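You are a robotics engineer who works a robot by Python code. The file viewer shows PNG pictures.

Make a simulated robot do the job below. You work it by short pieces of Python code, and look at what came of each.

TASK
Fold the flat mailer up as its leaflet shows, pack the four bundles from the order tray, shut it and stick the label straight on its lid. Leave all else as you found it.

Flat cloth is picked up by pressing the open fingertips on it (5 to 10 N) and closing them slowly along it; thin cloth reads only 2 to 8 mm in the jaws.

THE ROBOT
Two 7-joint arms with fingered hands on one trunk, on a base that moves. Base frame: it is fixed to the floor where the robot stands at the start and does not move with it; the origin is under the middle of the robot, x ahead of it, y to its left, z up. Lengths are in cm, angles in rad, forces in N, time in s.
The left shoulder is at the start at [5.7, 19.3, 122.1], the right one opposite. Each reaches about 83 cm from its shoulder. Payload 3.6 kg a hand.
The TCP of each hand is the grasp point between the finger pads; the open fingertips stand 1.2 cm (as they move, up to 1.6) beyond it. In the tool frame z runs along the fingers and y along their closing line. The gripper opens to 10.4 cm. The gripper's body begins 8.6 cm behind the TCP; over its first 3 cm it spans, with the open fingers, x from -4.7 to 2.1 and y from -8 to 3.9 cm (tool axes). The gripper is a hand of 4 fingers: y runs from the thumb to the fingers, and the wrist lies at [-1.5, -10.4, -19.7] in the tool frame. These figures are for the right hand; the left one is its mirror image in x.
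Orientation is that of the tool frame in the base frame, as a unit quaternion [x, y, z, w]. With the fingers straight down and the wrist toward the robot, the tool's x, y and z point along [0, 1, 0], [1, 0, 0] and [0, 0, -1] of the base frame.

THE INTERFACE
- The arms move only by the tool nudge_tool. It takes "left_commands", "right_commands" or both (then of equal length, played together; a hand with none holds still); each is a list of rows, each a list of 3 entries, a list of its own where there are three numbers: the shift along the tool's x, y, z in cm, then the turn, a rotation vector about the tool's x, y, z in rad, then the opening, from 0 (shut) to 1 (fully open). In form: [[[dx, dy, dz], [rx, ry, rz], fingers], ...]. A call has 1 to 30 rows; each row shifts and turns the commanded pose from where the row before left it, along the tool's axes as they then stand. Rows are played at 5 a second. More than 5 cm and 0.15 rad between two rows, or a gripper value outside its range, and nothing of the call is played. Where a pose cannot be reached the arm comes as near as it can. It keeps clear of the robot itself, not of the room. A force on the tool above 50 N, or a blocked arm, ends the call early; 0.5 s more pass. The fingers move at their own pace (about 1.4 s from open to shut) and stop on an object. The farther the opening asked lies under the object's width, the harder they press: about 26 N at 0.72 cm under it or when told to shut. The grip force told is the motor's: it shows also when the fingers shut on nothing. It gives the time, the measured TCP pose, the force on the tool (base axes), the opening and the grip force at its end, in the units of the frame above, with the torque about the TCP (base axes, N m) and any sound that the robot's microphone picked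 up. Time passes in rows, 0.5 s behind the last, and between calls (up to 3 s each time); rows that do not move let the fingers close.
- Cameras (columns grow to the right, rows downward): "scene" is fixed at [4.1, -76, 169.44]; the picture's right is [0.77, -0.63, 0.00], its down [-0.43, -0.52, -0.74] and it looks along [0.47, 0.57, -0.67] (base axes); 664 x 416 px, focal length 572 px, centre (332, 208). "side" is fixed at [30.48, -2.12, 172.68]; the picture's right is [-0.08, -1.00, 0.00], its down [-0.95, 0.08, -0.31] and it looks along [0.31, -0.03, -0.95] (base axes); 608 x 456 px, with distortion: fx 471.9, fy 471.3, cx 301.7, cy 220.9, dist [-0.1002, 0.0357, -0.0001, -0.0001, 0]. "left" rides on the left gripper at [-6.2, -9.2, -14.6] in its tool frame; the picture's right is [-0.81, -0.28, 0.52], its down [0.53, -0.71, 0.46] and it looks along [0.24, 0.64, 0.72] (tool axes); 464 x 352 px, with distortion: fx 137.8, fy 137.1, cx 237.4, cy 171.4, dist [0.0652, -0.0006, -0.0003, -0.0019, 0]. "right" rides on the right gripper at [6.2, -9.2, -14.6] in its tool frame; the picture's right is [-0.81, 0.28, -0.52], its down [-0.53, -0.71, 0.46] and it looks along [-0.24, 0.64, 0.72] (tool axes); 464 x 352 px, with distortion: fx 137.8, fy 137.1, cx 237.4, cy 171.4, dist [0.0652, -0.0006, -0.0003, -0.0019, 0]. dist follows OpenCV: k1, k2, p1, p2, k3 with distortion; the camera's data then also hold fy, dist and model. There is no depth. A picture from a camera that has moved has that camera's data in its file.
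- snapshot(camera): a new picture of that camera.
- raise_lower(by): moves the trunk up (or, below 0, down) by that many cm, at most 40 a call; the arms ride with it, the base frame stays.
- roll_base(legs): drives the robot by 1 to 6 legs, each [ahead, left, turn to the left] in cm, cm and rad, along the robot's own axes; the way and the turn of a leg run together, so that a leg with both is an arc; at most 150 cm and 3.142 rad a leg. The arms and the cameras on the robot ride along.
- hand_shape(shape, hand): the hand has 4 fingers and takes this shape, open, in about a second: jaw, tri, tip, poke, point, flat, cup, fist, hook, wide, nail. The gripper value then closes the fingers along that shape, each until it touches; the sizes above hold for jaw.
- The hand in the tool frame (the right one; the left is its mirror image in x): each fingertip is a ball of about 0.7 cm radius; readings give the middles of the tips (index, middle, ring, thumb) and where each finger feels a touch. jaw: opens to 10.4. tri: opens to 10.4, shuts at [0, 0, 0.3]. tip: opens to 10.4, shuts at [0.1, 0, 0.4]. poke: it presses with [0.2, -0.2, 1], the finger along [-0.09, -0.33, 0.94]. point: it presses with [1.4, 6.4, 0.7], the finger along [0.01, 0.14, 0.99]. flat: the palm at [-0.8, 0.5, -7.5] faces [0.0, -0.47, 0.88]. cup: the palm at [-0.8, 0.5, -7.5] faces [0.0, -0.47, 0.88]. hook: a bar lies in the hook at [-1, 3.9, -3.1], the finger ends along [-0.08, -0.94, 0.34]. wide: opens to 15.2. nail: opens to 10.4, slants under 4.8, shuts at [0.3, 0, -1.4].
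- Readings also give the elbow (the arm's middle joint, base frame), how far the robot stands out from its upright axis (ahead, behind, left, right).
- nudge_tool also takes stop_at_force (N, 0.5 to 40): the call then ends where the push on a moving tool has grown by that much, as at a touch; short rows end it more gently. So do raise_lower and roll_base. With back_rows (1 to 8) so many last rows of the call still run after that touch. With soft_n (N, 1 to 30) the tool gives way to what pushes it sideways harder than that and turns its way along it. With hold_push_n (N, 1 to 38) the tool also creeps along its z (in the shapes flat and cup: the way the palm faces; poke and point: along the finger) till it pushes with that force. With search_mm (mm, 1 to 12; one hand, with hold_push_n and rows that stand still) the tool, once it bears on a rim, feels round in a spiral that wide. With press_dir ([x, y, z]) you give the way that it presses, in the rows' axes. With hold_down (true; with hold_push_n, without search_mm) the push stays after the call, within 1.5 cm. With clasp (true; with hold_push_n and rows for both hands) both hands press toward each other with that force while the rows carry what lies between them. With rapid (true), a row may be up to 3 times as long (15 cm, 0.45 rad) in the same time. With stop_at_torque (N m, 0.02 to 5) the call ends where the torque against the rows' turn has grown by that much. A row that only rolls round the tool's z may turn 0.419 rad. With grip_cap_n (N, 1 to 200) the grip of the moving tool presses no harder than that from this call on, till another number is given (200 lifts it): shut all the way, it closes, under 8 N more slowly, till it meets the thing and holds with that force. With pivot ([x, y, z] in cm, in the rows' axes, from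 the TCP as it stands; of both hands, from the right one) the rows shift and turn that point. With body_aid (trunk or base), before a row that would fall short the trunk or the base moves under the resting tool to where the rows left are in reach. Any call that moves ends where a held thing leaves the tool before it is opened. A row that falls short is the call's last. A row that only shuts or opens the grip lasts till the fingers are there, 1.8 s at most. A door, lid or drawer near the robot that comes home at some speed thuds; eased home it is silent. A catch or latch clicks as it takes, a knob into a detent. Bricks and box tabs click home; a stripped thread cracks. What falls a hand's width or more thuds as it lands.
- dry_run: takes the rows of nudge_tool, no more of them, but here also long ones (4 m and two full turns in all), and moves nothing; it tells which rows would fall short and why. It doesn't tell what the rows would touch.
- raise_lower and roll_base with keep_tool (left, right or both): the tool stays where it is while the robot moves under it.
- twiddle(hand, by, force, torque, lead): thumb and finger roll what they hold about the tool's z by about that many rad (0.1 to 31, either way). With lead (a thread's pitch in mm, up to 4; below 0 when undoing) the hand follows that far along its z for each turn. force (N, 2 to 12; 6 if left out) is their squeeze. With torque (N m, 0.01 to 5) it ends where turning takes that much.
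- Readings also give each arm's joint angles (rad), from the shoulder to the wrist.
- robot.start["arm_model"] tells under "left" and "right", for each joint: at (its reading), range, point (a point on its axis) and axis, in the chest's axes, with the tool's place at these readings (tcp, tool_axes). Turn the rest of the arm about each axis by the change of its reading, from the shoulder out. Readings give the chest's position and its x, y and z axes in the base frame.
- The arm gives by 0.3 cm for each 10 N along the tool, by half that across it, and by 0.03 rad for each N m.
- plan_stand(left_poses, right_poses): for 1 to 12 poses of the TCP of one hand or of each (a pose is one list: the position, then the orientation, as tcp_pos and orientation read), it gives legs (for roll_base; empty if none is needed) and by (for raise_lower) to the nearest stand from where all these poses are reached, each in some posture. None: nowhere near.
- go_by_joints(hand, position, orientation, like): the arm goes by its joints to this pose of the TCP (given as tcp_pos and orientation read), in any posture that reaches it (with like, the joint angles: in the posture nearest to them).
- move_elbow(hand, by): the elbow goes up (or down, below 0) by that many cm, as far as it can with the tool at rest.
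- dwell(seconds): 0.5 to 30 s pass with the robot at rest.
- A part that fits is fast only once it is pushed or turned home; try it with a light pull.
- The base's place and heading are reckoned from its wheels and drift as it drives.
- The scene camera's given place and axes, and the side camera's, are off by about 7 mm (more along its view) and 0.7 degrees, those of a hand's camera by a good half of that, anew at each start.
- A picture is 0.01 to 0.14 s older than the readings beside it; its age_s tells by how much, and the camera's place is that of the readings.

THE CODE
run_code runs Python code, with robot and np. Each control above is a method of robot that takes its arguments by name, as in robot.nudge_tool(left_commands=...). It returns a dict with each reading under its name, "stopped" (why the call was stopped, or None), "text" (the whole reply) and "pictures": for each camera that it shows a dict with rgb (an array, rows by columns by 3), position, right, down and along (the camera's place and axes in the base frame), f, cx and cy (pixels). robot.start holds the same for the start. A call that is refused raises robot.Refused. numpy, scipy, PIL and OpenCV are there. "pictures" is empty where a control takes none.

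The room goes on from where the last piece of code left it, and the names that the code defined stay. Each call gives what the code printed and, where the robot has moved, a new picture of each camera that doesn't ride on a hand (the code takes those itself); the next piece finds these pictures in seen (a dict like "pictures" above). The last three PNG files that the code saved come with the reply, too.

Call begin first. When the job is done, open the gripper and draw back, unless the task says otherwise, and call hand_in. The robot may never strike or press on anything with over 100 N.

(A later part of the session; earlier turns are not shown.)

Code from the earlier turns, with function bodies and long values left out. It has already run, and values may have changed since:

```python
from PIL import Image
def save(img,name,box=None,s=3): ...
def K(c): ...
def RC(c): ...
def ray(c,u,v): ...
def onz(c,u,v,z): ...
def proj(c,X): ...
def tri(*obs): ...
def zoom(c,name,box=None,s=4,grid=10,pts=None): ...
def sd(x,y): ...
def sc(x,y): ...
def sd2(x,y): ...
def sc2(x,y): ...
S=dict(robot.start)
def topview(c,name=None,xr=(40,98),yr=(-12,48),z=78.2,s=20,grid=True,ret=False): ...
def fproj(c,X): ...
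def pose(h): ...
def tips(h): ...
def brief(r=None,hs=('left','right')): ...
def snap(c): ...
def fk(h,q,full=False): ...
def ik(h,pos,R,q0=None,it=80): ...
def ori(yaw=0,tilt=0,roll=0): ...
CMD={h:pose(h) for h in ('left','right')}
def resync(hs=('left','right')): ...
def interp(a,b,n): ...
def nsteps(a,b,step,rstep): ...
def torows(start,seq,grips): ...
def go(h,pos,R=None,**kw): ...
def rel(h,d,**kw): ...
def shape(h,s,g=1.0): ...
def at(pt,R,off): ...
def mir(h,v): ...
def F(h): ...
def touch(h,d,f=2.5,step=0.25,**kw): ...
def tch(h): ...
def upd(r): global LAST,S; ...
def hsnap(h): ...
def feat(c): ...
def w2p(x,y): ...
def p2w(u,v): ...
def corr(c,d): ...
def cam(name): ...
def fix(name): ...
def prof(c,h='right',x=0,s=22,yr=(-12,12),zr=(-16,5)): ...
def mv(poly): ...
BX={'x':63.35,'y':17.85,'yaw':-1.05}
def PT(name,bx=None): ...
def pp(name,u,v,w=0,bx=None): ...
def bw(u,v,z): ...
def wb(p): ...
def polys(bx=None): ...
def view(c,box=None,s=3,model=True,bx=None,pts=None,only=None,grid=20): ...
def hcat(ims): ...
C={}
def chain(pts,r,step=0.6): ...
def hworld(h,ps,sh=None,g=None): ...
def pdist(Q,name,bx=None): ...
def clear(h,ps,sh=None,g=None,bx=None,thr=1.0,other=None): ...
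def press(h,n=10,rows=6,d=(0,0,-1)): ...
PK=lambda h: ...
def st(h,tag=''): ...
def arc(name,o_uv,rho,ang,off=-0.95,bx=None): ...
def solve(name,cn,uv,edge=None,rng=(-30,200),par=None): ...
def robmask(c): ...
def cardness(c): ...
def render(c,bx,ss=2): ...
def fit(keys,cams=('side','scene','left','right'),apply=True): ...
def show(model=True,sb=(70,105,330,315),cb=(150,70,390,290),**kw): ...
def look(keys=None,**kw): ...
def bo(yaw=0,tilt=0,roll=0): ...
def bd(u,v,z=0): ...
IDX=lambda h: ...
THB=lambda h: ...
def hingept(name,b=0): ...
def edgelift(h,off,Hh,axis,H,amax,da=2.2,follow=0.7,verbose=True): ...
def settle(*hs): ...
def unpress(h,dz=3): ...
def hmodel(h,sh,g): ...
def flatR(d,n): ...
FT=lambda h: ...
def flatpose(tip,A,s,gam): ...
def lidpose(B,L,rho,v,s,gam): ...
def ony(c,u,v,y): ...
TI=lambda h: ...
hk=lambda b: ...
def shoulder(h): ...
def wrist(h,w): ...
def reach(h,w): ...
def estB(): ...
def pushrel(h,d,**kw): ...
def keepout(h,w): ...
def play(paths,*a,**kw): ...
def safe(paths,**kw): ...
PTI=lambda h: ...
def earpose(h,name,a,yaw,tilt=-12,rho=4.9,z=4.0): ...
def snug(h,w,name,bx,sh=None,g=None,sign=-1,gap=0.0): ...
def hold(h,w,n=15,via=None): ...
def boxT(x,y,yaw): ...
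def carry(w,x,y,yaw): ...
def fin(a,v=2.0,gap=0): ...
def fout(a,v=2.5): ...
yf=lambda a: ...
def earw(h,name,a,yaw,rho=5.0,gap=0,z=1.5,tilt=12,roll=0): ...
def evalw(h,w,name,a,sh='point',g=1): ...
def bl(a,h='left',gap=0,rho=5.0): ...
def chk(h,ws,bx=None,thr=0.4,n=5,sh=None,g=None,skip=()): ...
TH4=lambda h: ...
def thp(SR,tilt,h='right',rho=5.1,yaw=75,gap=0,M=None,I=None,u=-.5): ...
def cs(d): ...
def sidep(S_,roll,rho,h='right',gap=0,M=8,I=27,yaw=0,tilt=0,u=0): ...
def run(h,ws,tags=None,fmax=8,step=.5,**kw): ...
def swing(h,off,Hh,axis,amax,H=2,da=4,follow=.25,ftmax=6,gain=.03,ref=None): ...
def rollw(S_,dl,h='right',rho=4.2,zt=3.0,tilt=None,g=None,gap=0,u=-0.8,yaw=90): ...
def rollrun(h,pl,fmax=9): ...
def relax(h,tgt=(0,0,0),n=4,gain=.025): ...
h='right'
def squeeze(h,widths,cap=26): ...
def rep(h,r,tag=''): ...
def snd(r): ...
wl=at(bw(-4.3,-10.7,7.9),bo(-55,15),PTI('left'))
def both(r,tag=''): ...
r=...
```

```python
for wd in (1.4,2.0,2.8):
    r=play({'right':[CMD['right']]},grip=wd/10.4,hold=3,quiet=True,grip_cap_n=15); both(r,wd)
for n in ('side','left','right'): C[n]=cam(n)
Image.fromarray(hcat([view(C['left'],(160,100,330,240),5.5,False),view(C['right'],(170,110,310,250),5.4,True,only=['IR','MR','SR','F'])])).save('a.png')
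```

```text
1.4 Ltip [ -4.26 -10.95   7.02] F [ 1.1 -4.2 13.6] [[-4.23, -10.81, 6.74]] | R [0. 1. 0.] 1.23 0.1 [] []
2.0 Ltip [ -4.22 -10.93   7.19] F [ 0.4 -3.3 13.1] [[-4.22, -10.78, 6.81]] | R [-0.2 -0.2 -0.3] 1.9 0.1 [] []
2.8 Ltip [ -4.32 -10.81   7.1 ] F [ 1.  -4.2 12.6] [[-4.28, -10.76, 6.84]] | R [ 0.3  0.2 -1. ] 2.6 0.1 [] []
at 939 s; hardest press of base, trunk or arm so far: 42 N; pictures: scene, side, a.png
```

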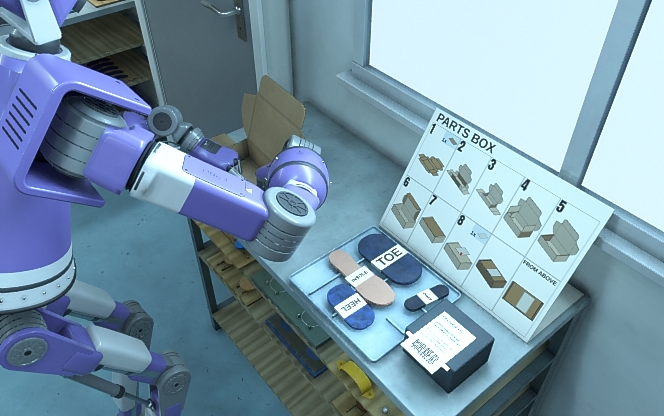

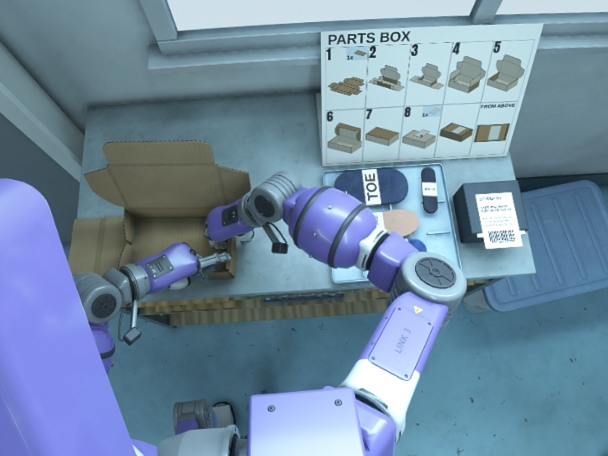

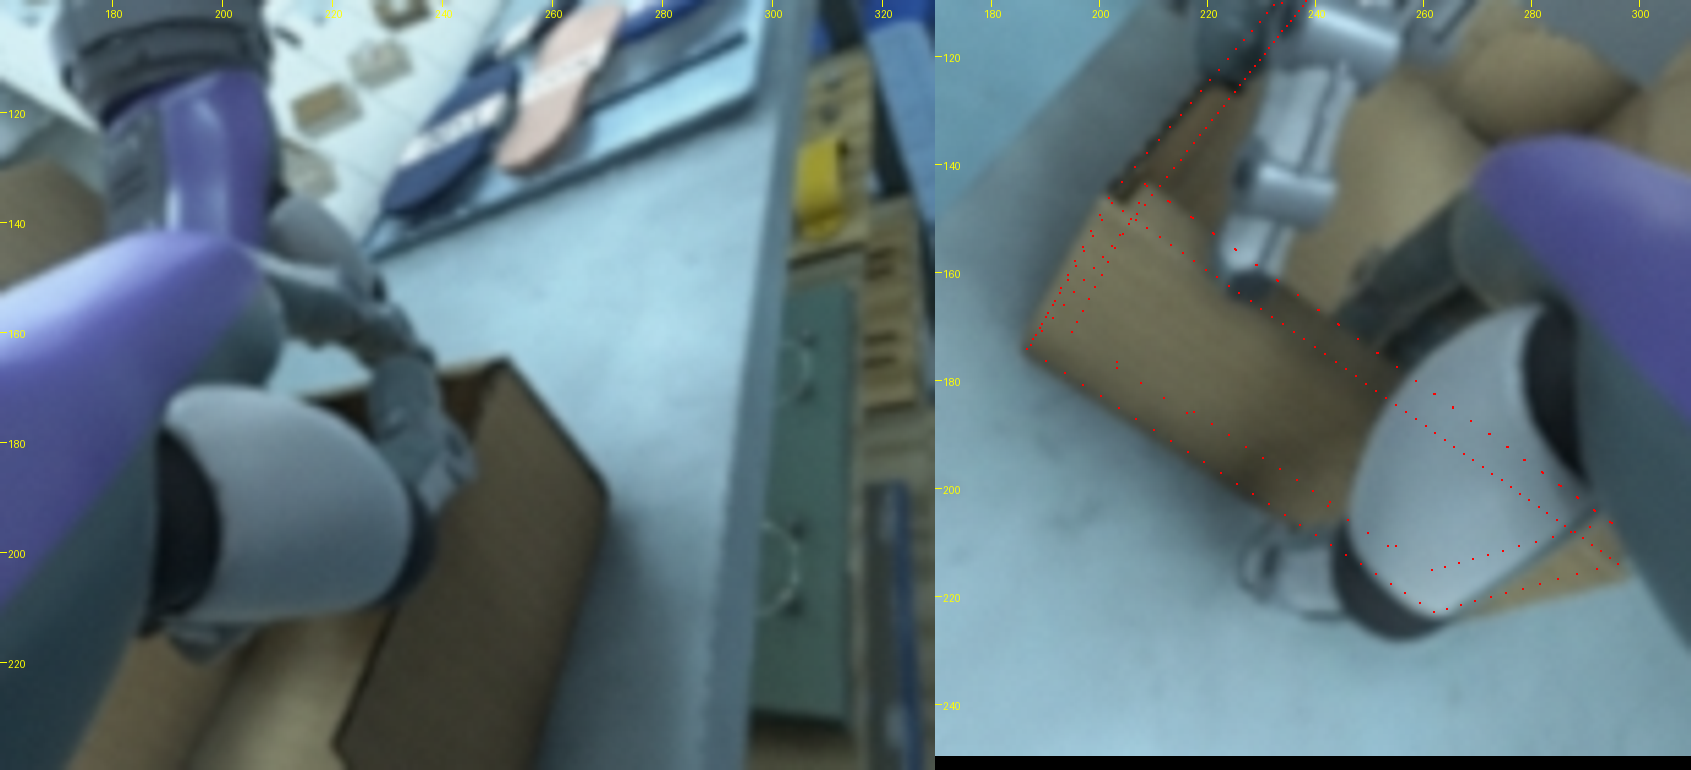

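```python
r=play({'right':[CMD['right']]},grip=0,hold=5,quiet=True,grip_cap_n=5); both(r,'pinch')
r=press('left',24,10); both(r,'24')
r=upd(robot.nudge_tool(right_commands=[[[0,0,0],[0,0,0],0]]*5,grip_cap_n=20)); both(r,'cap20')
r=upd(robot.nudge_tool(right_commands=[[[0,0,0],[0,0,0],0]]*5,grip_cap_n=3)); both(r,'cap3')
r=play({'right':[CMD['right']]},grip=2.4/10.4,hold=3,quiet=True,grip_cap_n=15); both(r,'open')
CMD['left']=pose('left')
for i in range(5):
    r=rel('left',[0,0,.6],step=.3,quiet=True) if False else pushrel('left',np.array([0,0,.6])); both(r,'up')
resync(['left'])
for n in ('side','left','right'): C[n]=cam(n)
Image.fromarray(hcat([view(C['left'],(160,100,330,240),5.5,False),view(C['right'],(170,110,310,250),5.4,True,only=['IR','MR','SR','F'])])).save('a.png')
```

```text
pinch Ltip [ -4.27 -10.97   7.14] F [ 0.2 -2.6 13.4] [[-4.31, -10.77, 6.76]] | R [0.5 1.8 0.4] 0.73 5.3 [[-0.3, -10.5, 2.1], [1.4, -10.5, 2.0], [3.0, -10.5, 2.4], [0.3, -11.4, 2.1]] []
24 Ltip [ -3.96 -11.19   7.04] F [-2.  -2.3 24.6] [[-4.04, -10.97, 6.74]] | R [ 0.8  2.  -0.2] 0.67 4.7 [[-0.4, -10.5, 1.9], [1.4, -10.4, 1.9], [2.9, -10.4, 2.3], [0.4, -11.3, 2.1]] []
cap20 Ltip [ -3.99 -11.17   7.08] F [ 0.4 -5.4 26. ] [[-4.05, -11.07, 6.75]] | R [-0.1  2.6  0. ] 0.53 20.3 [[-0.3, -10.5, 2.0], [1.3, -10.5, 1.7], [3.1, -10.5, 2.2], [0.3, -11.5, 2.1]] []
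cap3 Ltip [ -4.07 -11.27   6.97] F [-1.3 -5.6 24.9] [[-4.02, -11.06, 6.66]] | R [ 0.6  2.3 -0.1] 0.53 2.7 [[-0.3, -10.5, 2.0], [1.3, -10.4, 1.9], [3.0, -10.5, 2.4], [0.4, -11.4, 2.0]] []
open Ltip [ -4.05 -11.26   6.97] F [-0.9 -4.4 25.5] [[-4.04, -11.04, 6.73]] | R [-1.  -0.1  0.4] 2.41 0.1 [] []
up Ltip [ -4.09 -11.05   7.08] F [ 0.8 -7.1 19.5] [[-4.13, -10.9, 6.75]] | R [ 0.2  0.3 -0.1] 2.41 0.0 [] []
up Ltip [-4.83 -9.73  5.58] F [-0.2  0.5  0.1] [] | R [0.1 0.  0.4] 2.4 0.1 [[-0.6, -9.6, 2.0], [1.1, -12.4, 2.1]] []
up Ltip [ -4.18 -10.94   6.84] F [-0.2 -0.2 -0.3] [] | R [1.  0.1 0.2] 2.29 0.0 [[-0.6, -9.6, 1.9], [1.1, -12.5, 2.1]] []
up Ltip [ -4.06 -10.91   7.41] F [-0.2 -0.4  0.2] [] | R [ 0.4  1.2 -0.5] 2.4 0.1 [[-0.6, -9.6, 2.0], [1.1, -12.5, 2.1]] []
up Ltip [ -4.09 -10.84   7.95] F [ 0.3 -0.3 -1.1] [] | R [-0.4  0.2 -1. ] 2.56 0.0 [[-0.6, -9.7, 1.8], [1.0, -12.5, 1.9]] []
at 953 s; hardest press of base, trunk or arm so far: 42 N; pictures: scene, side, a.png
```

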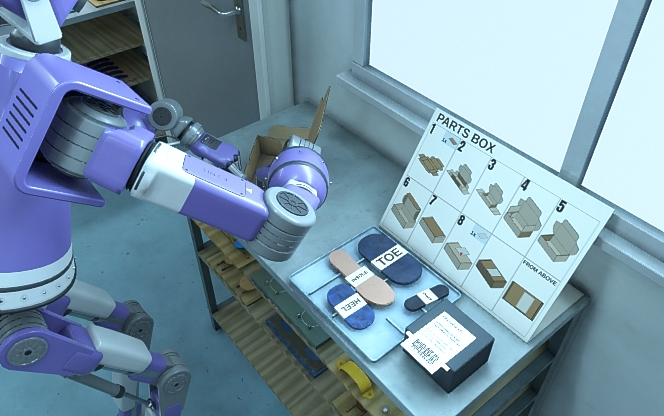

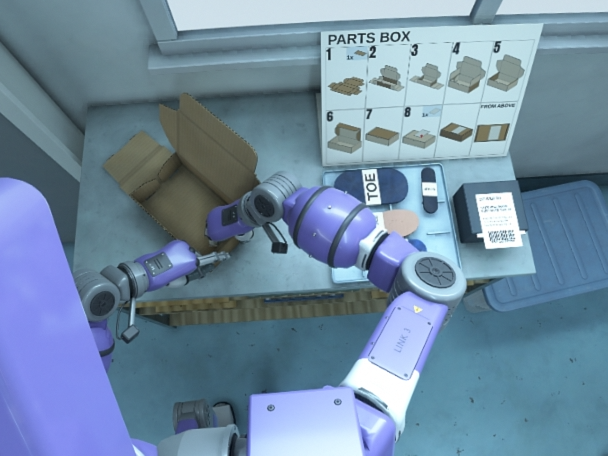

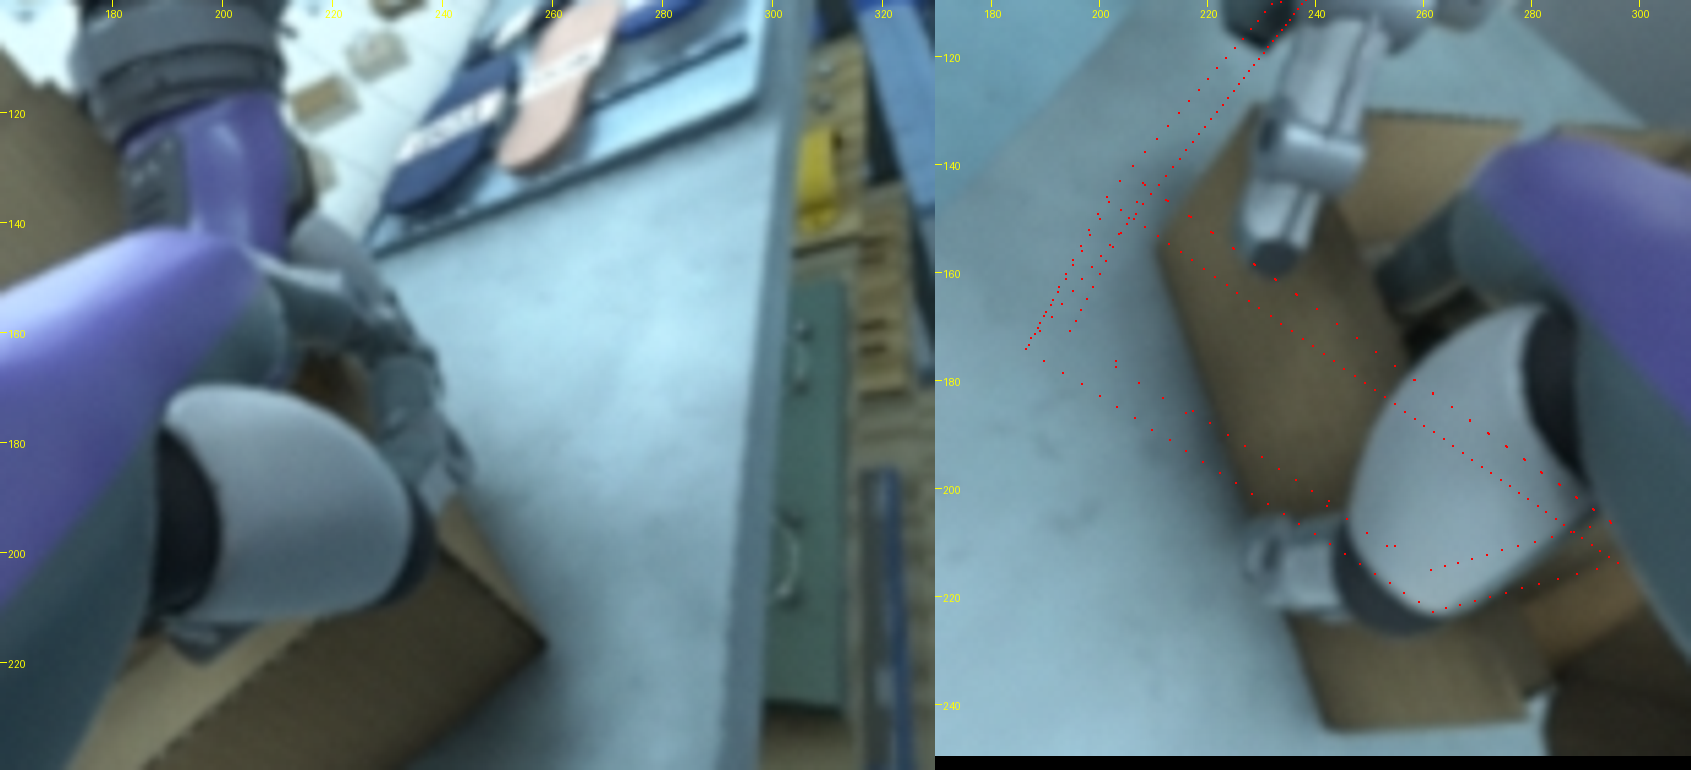

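```python
safe({'left':[(CMD['left'][0]+[-1,1,4],CMD['left'][1]),(np.array([50,36,90.]),ori(-55,15))]},step=2)
for n in ('side','scene','left','right'): C[n]=cam(n)
BX.update(x=66.5,y=18.3,yaw=-45,SR=85,MR=75,IR=90)
fit(['x','y','yaw','Lid'],cams=('side','scene'))
show(sb=(70,80,330,300))
```

```text
fit {'x': 65.31, 'y': 18.17, 'yaw': -46.12, 'Lid': -20.14} +- [0.06 0.06 0.23 0.3 ]
at 956 s; hardest press of base, trunk or arm so far: 42 N; pictures: scene, side, a.png, b.png
```

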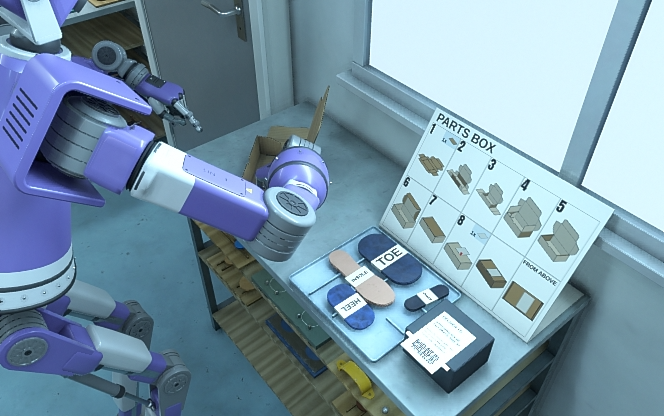

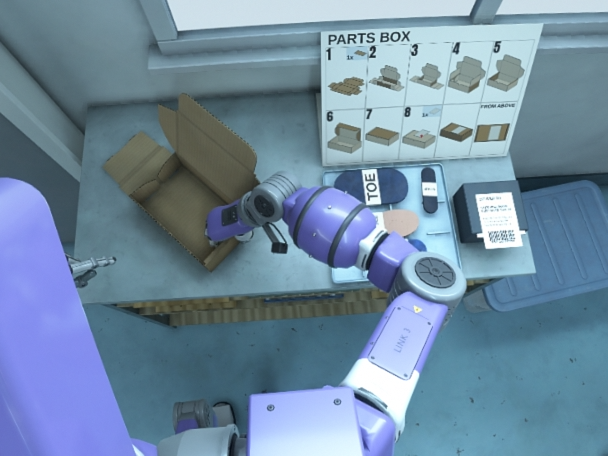

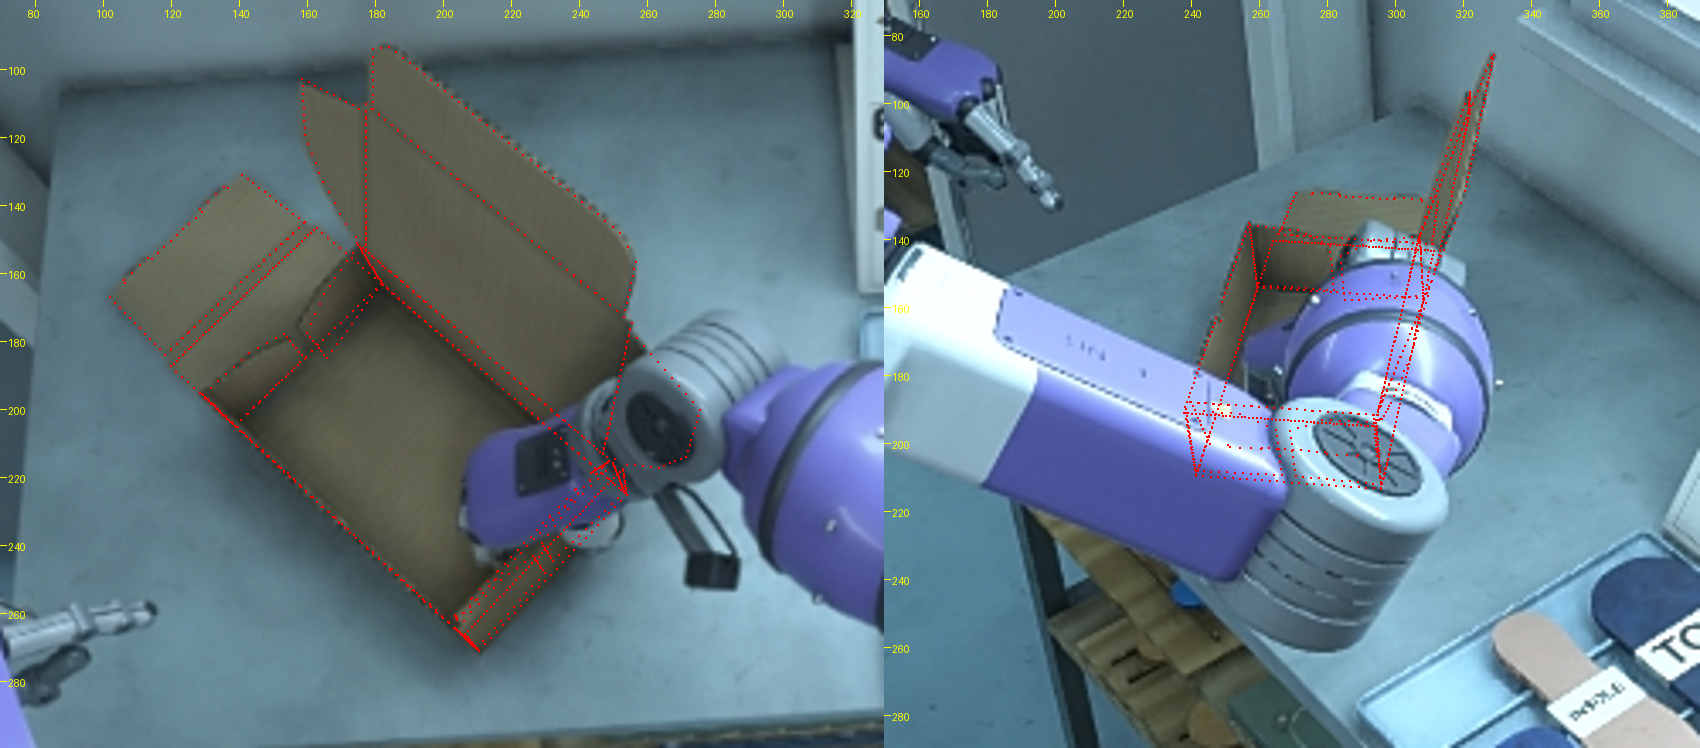

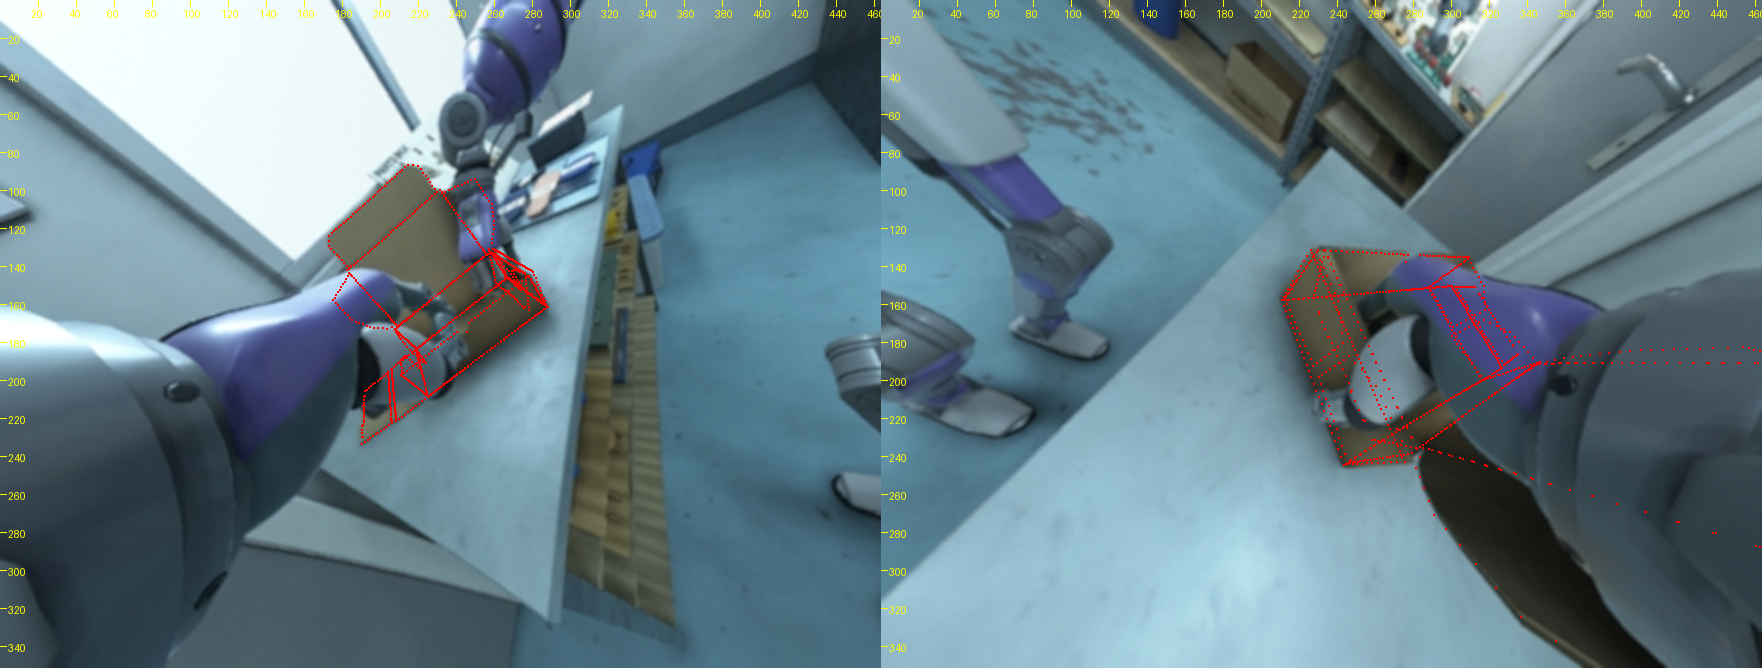

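```python
both(LAST)
p,R=CMD['right']; print(wb(p))
r=play({'right':[(bw(wb(p)[0],-10.3,2.4),bo(90,0))]},grip=.33,step=.3,rstep=.05,quiet=True); rep('right',r)
for g,v in ((.5,-10.0),(.7,-9.6),(.9,-9.5)):
    r=play({'right':[(bw(wb(p)[0],v,2.4+(g-.33)*2),bo(90,0))]},grip=g,step=.3,hold=2,quiet=True); rep('right',r,g)
safe({'right':[(bw(-1,-10,11),bo(90,0)),(bw(-6,-22,10),bo(70,10))]},step=1.5)
for n in ('side','scene','left','right'): C[n]=cam(n)
fit(['x','y','yaw','Lid'],cams=('side','scene'))
show(sb=(70,80,330,300))
```

```text
Ltip [-17.69  -0.79  15.59] F [-0.5  0.5 -0.7] [] | R [ 0.6 -0.1 -0.3] 2.36 0.0 [[-0.9, -10.5, 1.8], [2.3, -11.5, 1.9]] []
[  0.84 -10.85   2.35]
 z 2.30 F [-0.8 -0.7  0.8] w 3.35 g 0.0 [] []
0.5 z 2.56 F [ 0.4 -0.6  0.3] w 5.00 g 0.1 [] []
0.7 z 3.00 F [ 0.3 -0.2 -0.3] w 7.26 g 0.0 [] []
0.9 z 3.28 F [ 0.4  0.6 -0.5] w 9.41 g 0.1 [] []
Traceback (most recent call last):
  File "code113", line 6, in <module>
    safe({'right':[(bw(-1,-10,11),bo(90,0)),(bw(-6,-22,10),bo(70,10))]},step=1.5)
    ~~~~^^^^^^^^^^^^^^^^^^^^^^^^^^^^^^^^^^^^^^^^^^^^^^^^^^^^^^^^^^^^^^^^^^^^^^^^^
  File "code50", line 22, in safe
    if 'every row' not in t: raise RuntimeError(t)
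                             ^^^^^^^^^^^^^^^^^^^^^
RuntimeError: right hand would fall short: row 14, 15 (row 14: joint 4 at its end (1 is at the shoulder); short by 0.8 cm and 0.017 rad; the last pose is in reach with the trunk moved by 5.0 cm; with body_aid the robot looks for a place from which the rows are in reach)
right fingertips at the last pose, as now bent (base frame): [[50.0, 10.1, 86.5], [50.6, 8.4, 86.5], [51.2, 7.0, 86.9], [40.4, 5.2, 84.8]]
at 962 s; hardest press of base, trunk or arm so far: 42 N; pictures: scene, side
```

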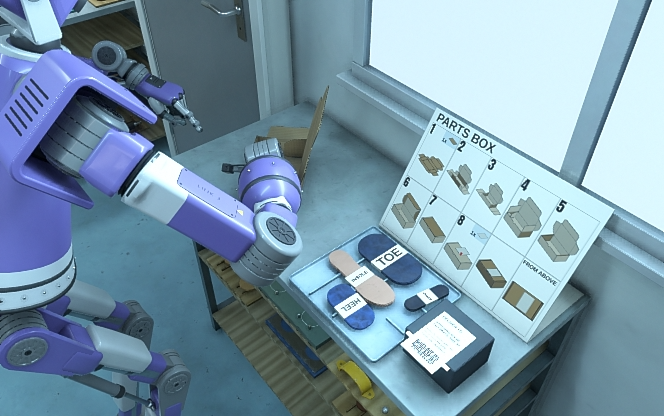

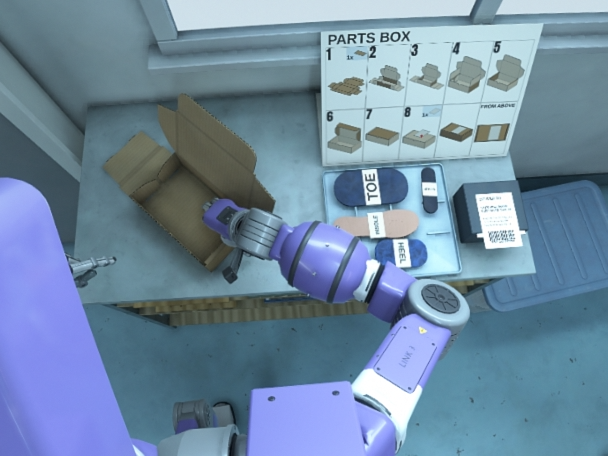

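```python
safe({'right':[(bw(-0.5,-10,11),bo(90,0))]},step=1.5)
C['right']=cam('right'); a1=view(C['right'],(130,130,330,300),4.5,False)
safe({'right':[(np.array([54,-6,88.]),ori(60,10))]},step=2)
for n in ('side','scene','left','right'): C[n]=cam(n)
BX.update(SR=90,MR=90,IR=90); fit(['x','y','yaw','Lid'],cams=('side','scene'))
Image.fromarray(hcat([view(C['side'],(180,190,280,290),8,False),view(C['scene'],(220,150,320,250),8,False)])).save('a.png')
Image.fromarray(hcat([a1,view(C['left'],(220,100,320,200),7.6,False)])).save('b.png')
```

```text
fit {'x': 65.43, 'y': 17.55, 'yaw': -43.28, 'Lid': -19.66} +- [0.05 0.05 0.21 0.26]
at 967 s; hardest press of base, trunk or arm so far: 42 N; pictures: scene, side, a.png, b.png
```

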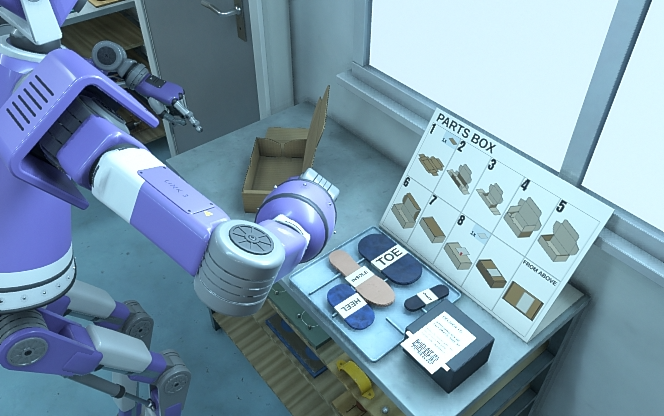

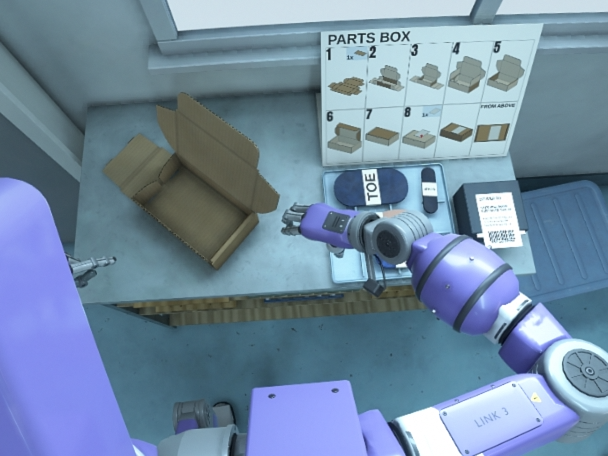

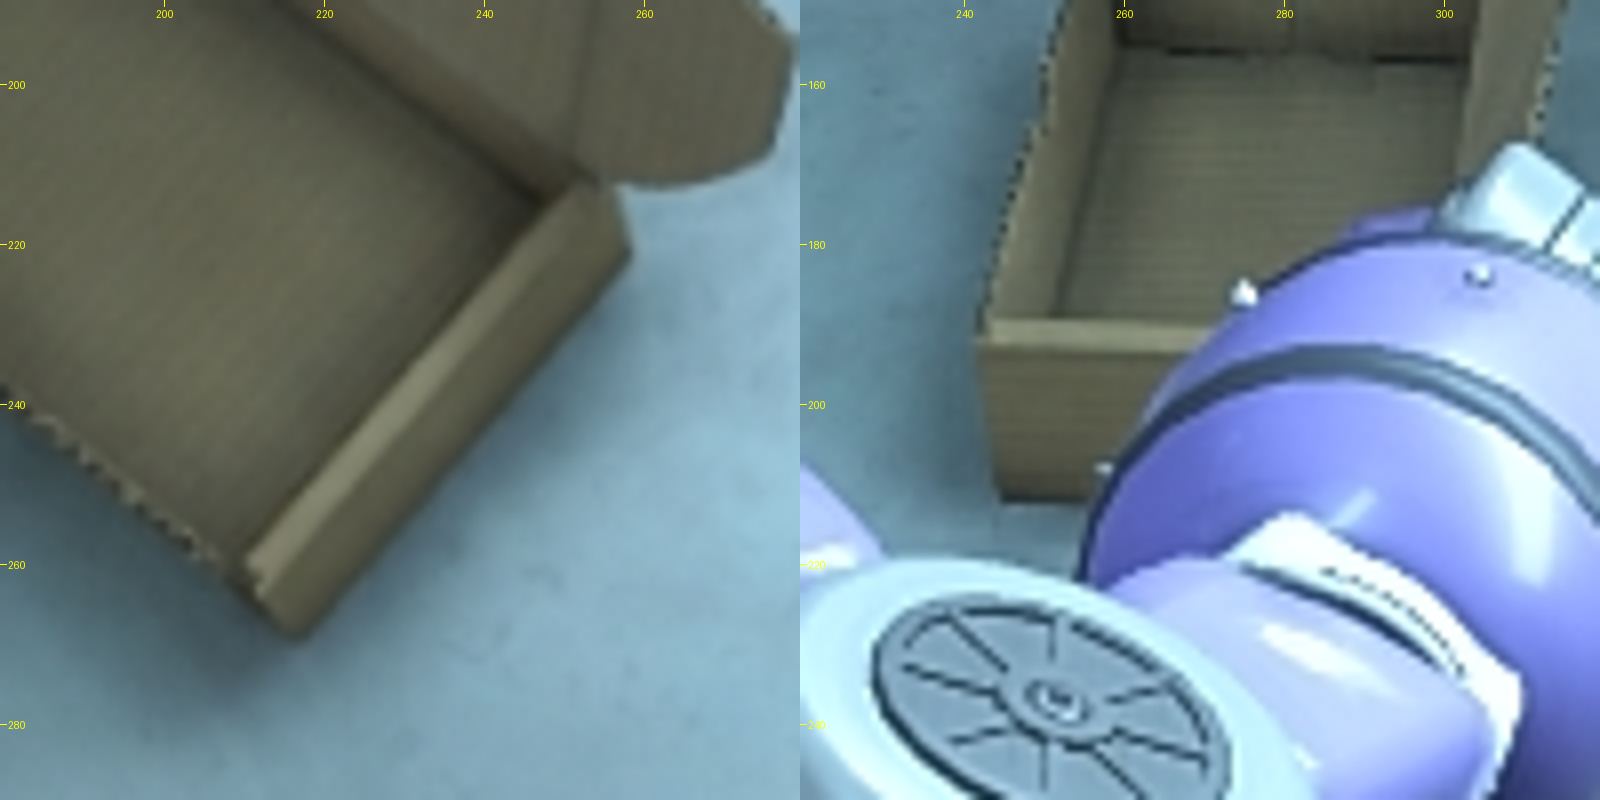

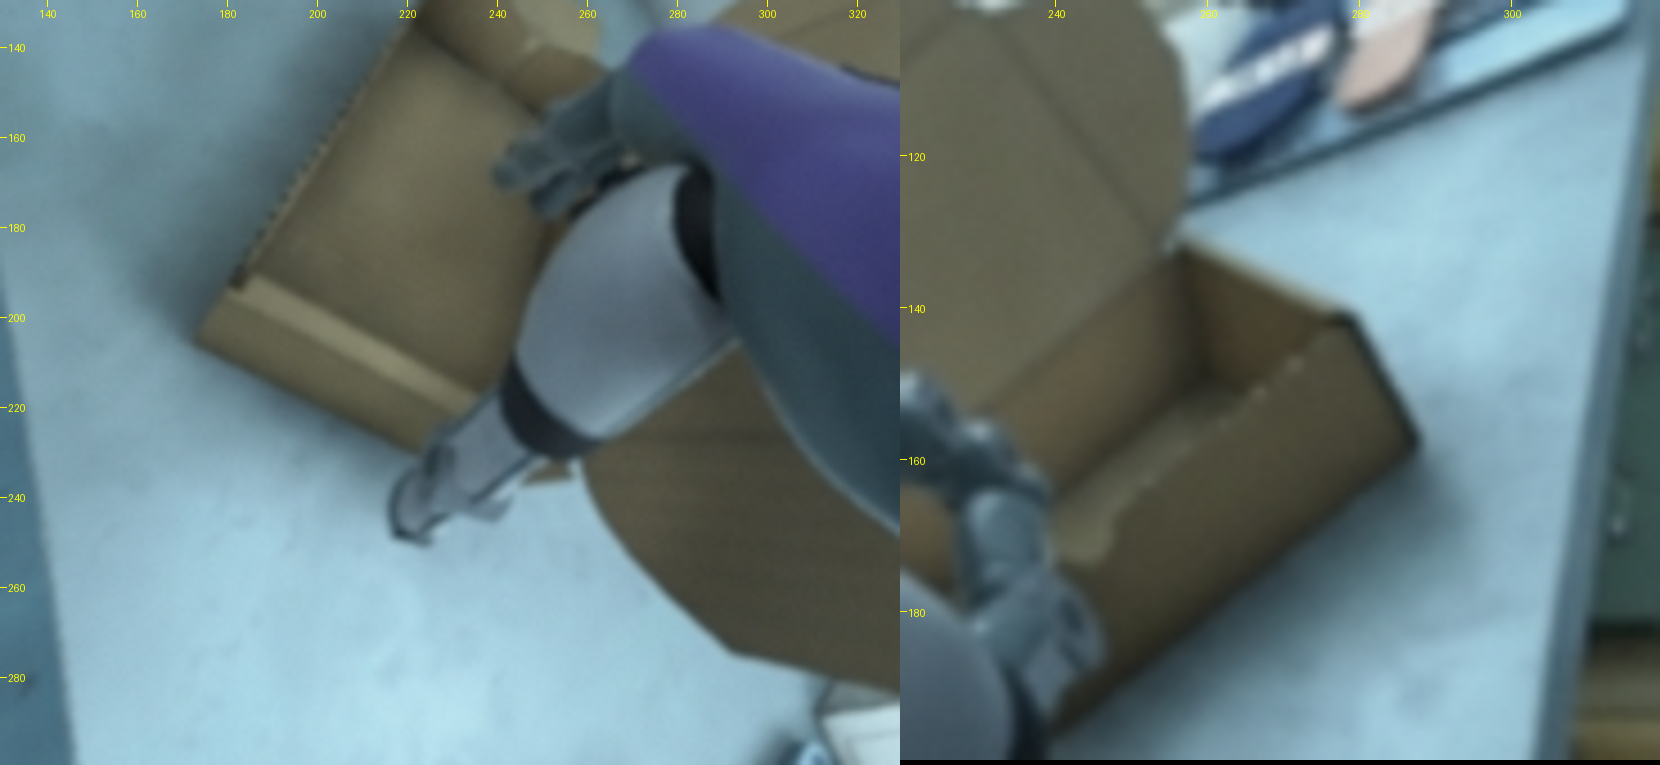

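```python
SOUNDS=[]
def upd(r):
    global S,LAST
    if 'left_tcp_pos' in r: LAST=r
    for k,v in r.items():
        if k!='pictures': S[k]=v
    for l in r.get('text','').split('\n'):
        if any(x in l.lower() for x in ('sound','click','thud','crack','heard','microphone')): SOUNDS.append((r.get('time_s'),l)); print('  ** SOUND',l)
    return r
h='right'
w=(bw(-0.8,-10.95,3.0),bo(90,0)); ws=[(w[0]+[0,0,8],w[1]),w]
print(chk(h,ws,g=.4,thr=.6))
safe({h:ws},grip=.4,step=2); settle(h)
r=play({h:[w]},grip=0,hold=5,quiet=True,grip_cap_n=12); rep(h,r)
if .6<S['right_gripper_width']<1.5:
    path=[carry(w,65.43+(57.5-65.43)*t,17.55+(23.2-17.55)*t,-43.28*(1-t)) for t in (.25,.5,.75,1)]
    safe({h:path},step=.8,rstep=.05); rep(h,LAST); BX.update(x=57.5,y=23.2,yaw=0)
    look(); fit(['x','y','yaw','Lid'],cams=('side','scene','left')); show(sb=(50,105,310,315))
```

```text
{}
 z 2.87 F [0.4 0.1 0. ] w 0.52 g 12.3 [[-1.4, -10.8, 2.6], [0.4, -11.1, 2.6], [1.9, -11.1, 2.8], [-0.7, -11.8, 2.6]] []
at 972 s; hardest press of base, trunk or arm so far: 42 N; pictures: scene, side
```

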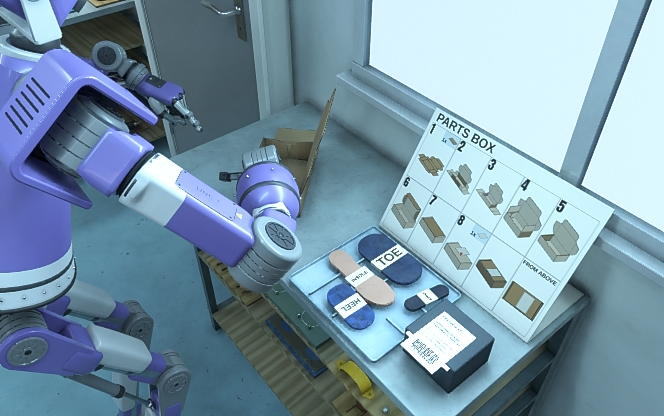

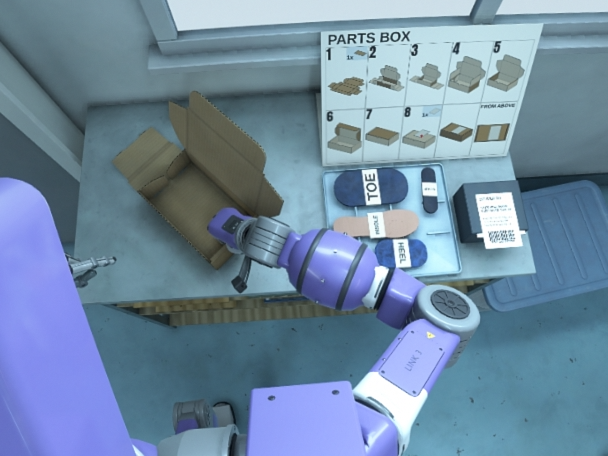

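```python
for n in ('side','scene','left','right'): C[n]=cam(n)
BX.update(yaw=-48,x=66,y=16.8); fit(['x','y','yaw','Lid'],cams=('side','scene'))
x0,y0,a0=BX['x'],BX['y'],BX['yaw']
path=[carry(w,x0+(57.5-x0)*t,y0+(23.2-y0)*t,a0*(1-t)) for t in (.25,.5,.75,1)]
print([reach(h,p) for p in path])
safe({h:path},step=.8,rstep=.05); rep(h,LAST); BX.update(x=57.5,y=23.2,yaw=0)
look(); fit(['x','y','yaw','Lid'],cams=('side','scene','left')); show(sb=(50,105,310,315)); rep(h,LAST)
```

```text
fit {'x': 65.74, 'y': 16.6, 'yaw': -48.17, 'Lid': -19.84} +- [0.06 0.05 0.22 0.26]
[39.9, 41.4, 43.3, 45.4]
 z 2.93 F [-0.1 -0.2 -0.2] w 0.44 g 11.4 [[-3.6, -9.7, 2.5], [-2.5, -8.5, 2.7], [-1.4, -7.4, 3.1], [-2.4, -9.9, 2.7]] []
fit {'x': 58.19, 'y': 23.18, 'yaw': -3.2, 'Lid': -19.69} +- [0.04 0.09 0.21 0.34]
 z 2.93 F [-0.1 -0.2 -0.2] w 0.44 g 11.4 [[-1.5, -10.5, 2.5], [0.1, -10.4, 2.7], [1.7, -10.4, 3.1], [-0.7, -11.5, 2.7]] []
at 976 s; hardest press of base, trunk or arm so far: 42 N; pictures: scene, side, a.png, b.png
```

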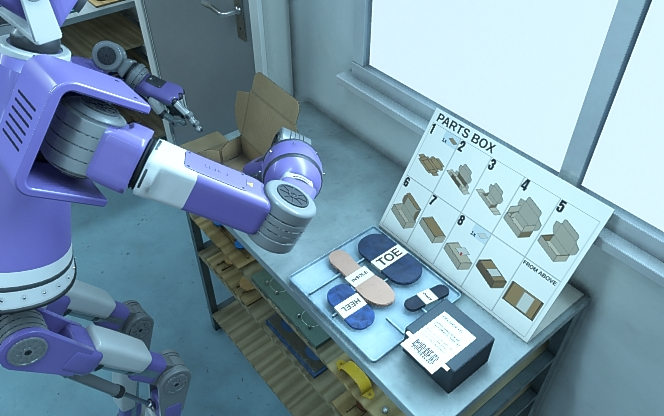

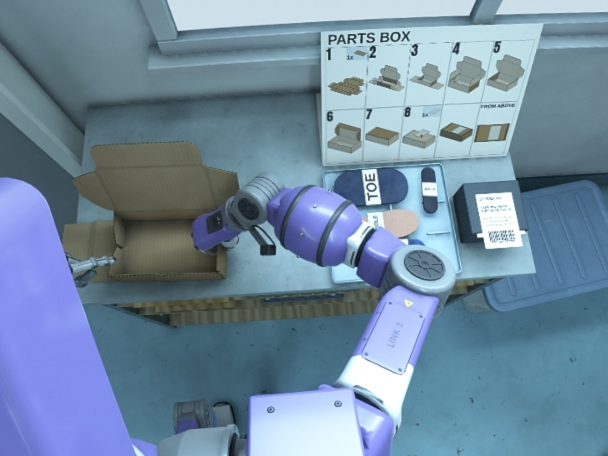

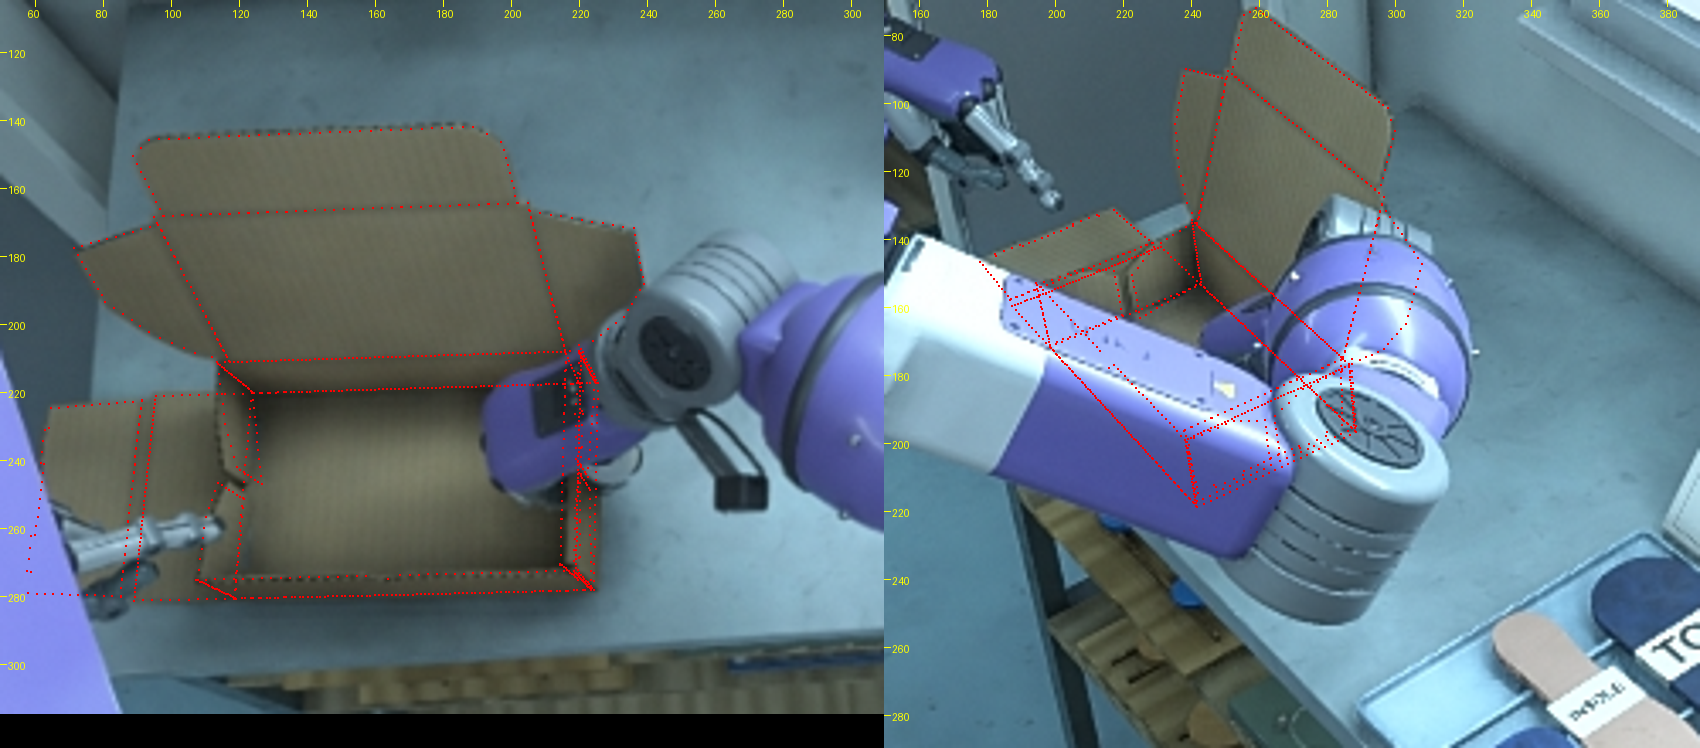

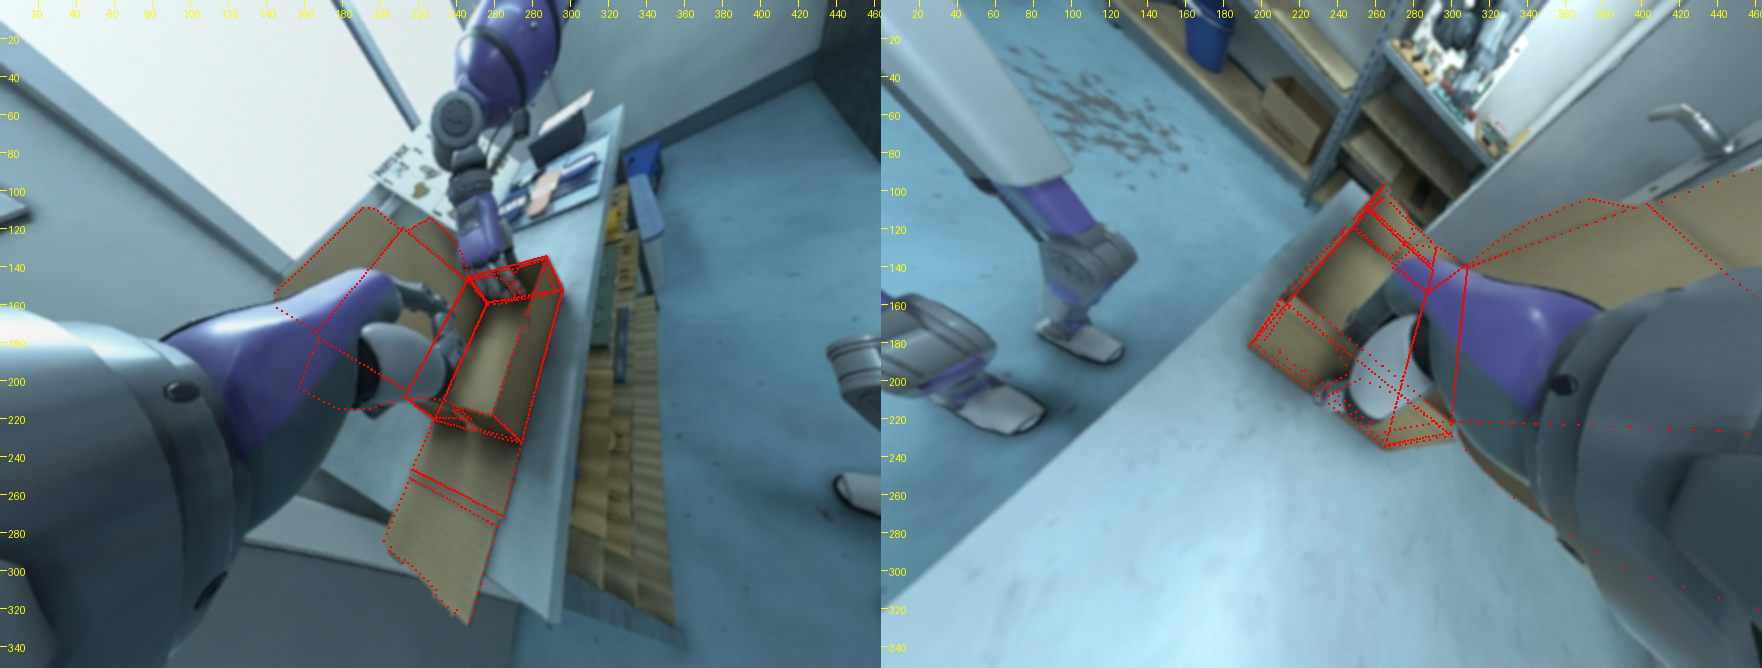

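```python
w=CMD[h]; safe({h:[carry(w,57.0,23.2,2.5)]},step=.5,rstep=.04); BX.update(x=57,y=23.2,yaw=2.0)
play({h:[CMD[h]]},grip=.3,hold=3,quiet=True); rep(h,LAST)
safe({h:[(CMD[h][0]+[0,0,7.5],CMD[h][1])]},step=1.5)
for n in ('side','scene','left','right'): C[n]=cam(n)
fit(['x','y','yaw','Lid'],cams=('side','scene','left','right'))
wr=(bw(0.0,-4.2,1.5),bo(80,0)); print(cs(clear('right',wr,'jaw',.15,thr=1.2)))
safe({h:[(wr[0]+[0,0,9],wr[1])]},grip=.15,step=2); safe({h:[(wr[0]+[0,0,1.2],wr[1])]},step=2); settle(h); go(h,*wr,quiet=True); press(h,18,10); st(h)
shape('left','nail'); play({'left':[CMD['left']]},grip=.4,quiet=True,hold=2); print(S['left_fingertips'])
look(sb=(50,105,310,315))
topview(C['left'],'c.png',xr=(44,70),yr=(28,54),z=76.0,s=28)
```

```text
z 2.91 F [-1.1 -1.  -0.9] w 3.06 g 0.1 [] []
fit {'x': 56.95, 'y': 23.05, 'yaw': 2.97, 'Lid': -19.73} +- [0.04 0.04 0.16 0.35]
{'base-mid': 0.1, 'base-thumb': 0.3, 'base-index': 0.1, 'table-mid': 0.4, 'table-thumb': 0.6, 'table-index': 0.4}
 R tcp [57.33 19.14 77.42] F [-2.5 -1.4 20.1] idx [56.91 20.25 77.1 ] th [57.12 18.29 77.21] [[56.48, 20.28, 76.26], [58.18, 20.15, 76.35], None, [56.73, 18.06, 76.34]]
[[-0.09, 2.77, -1.4], [0.95, -0.49, -4.71], [2.5, -0.69, -5.54], [-0.13, -2.95, -1.46]]
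at 990 s; hardest press of base, trunk or arm so far: 42 N; pictures: scene, side, a.png, b.png, c.png
```

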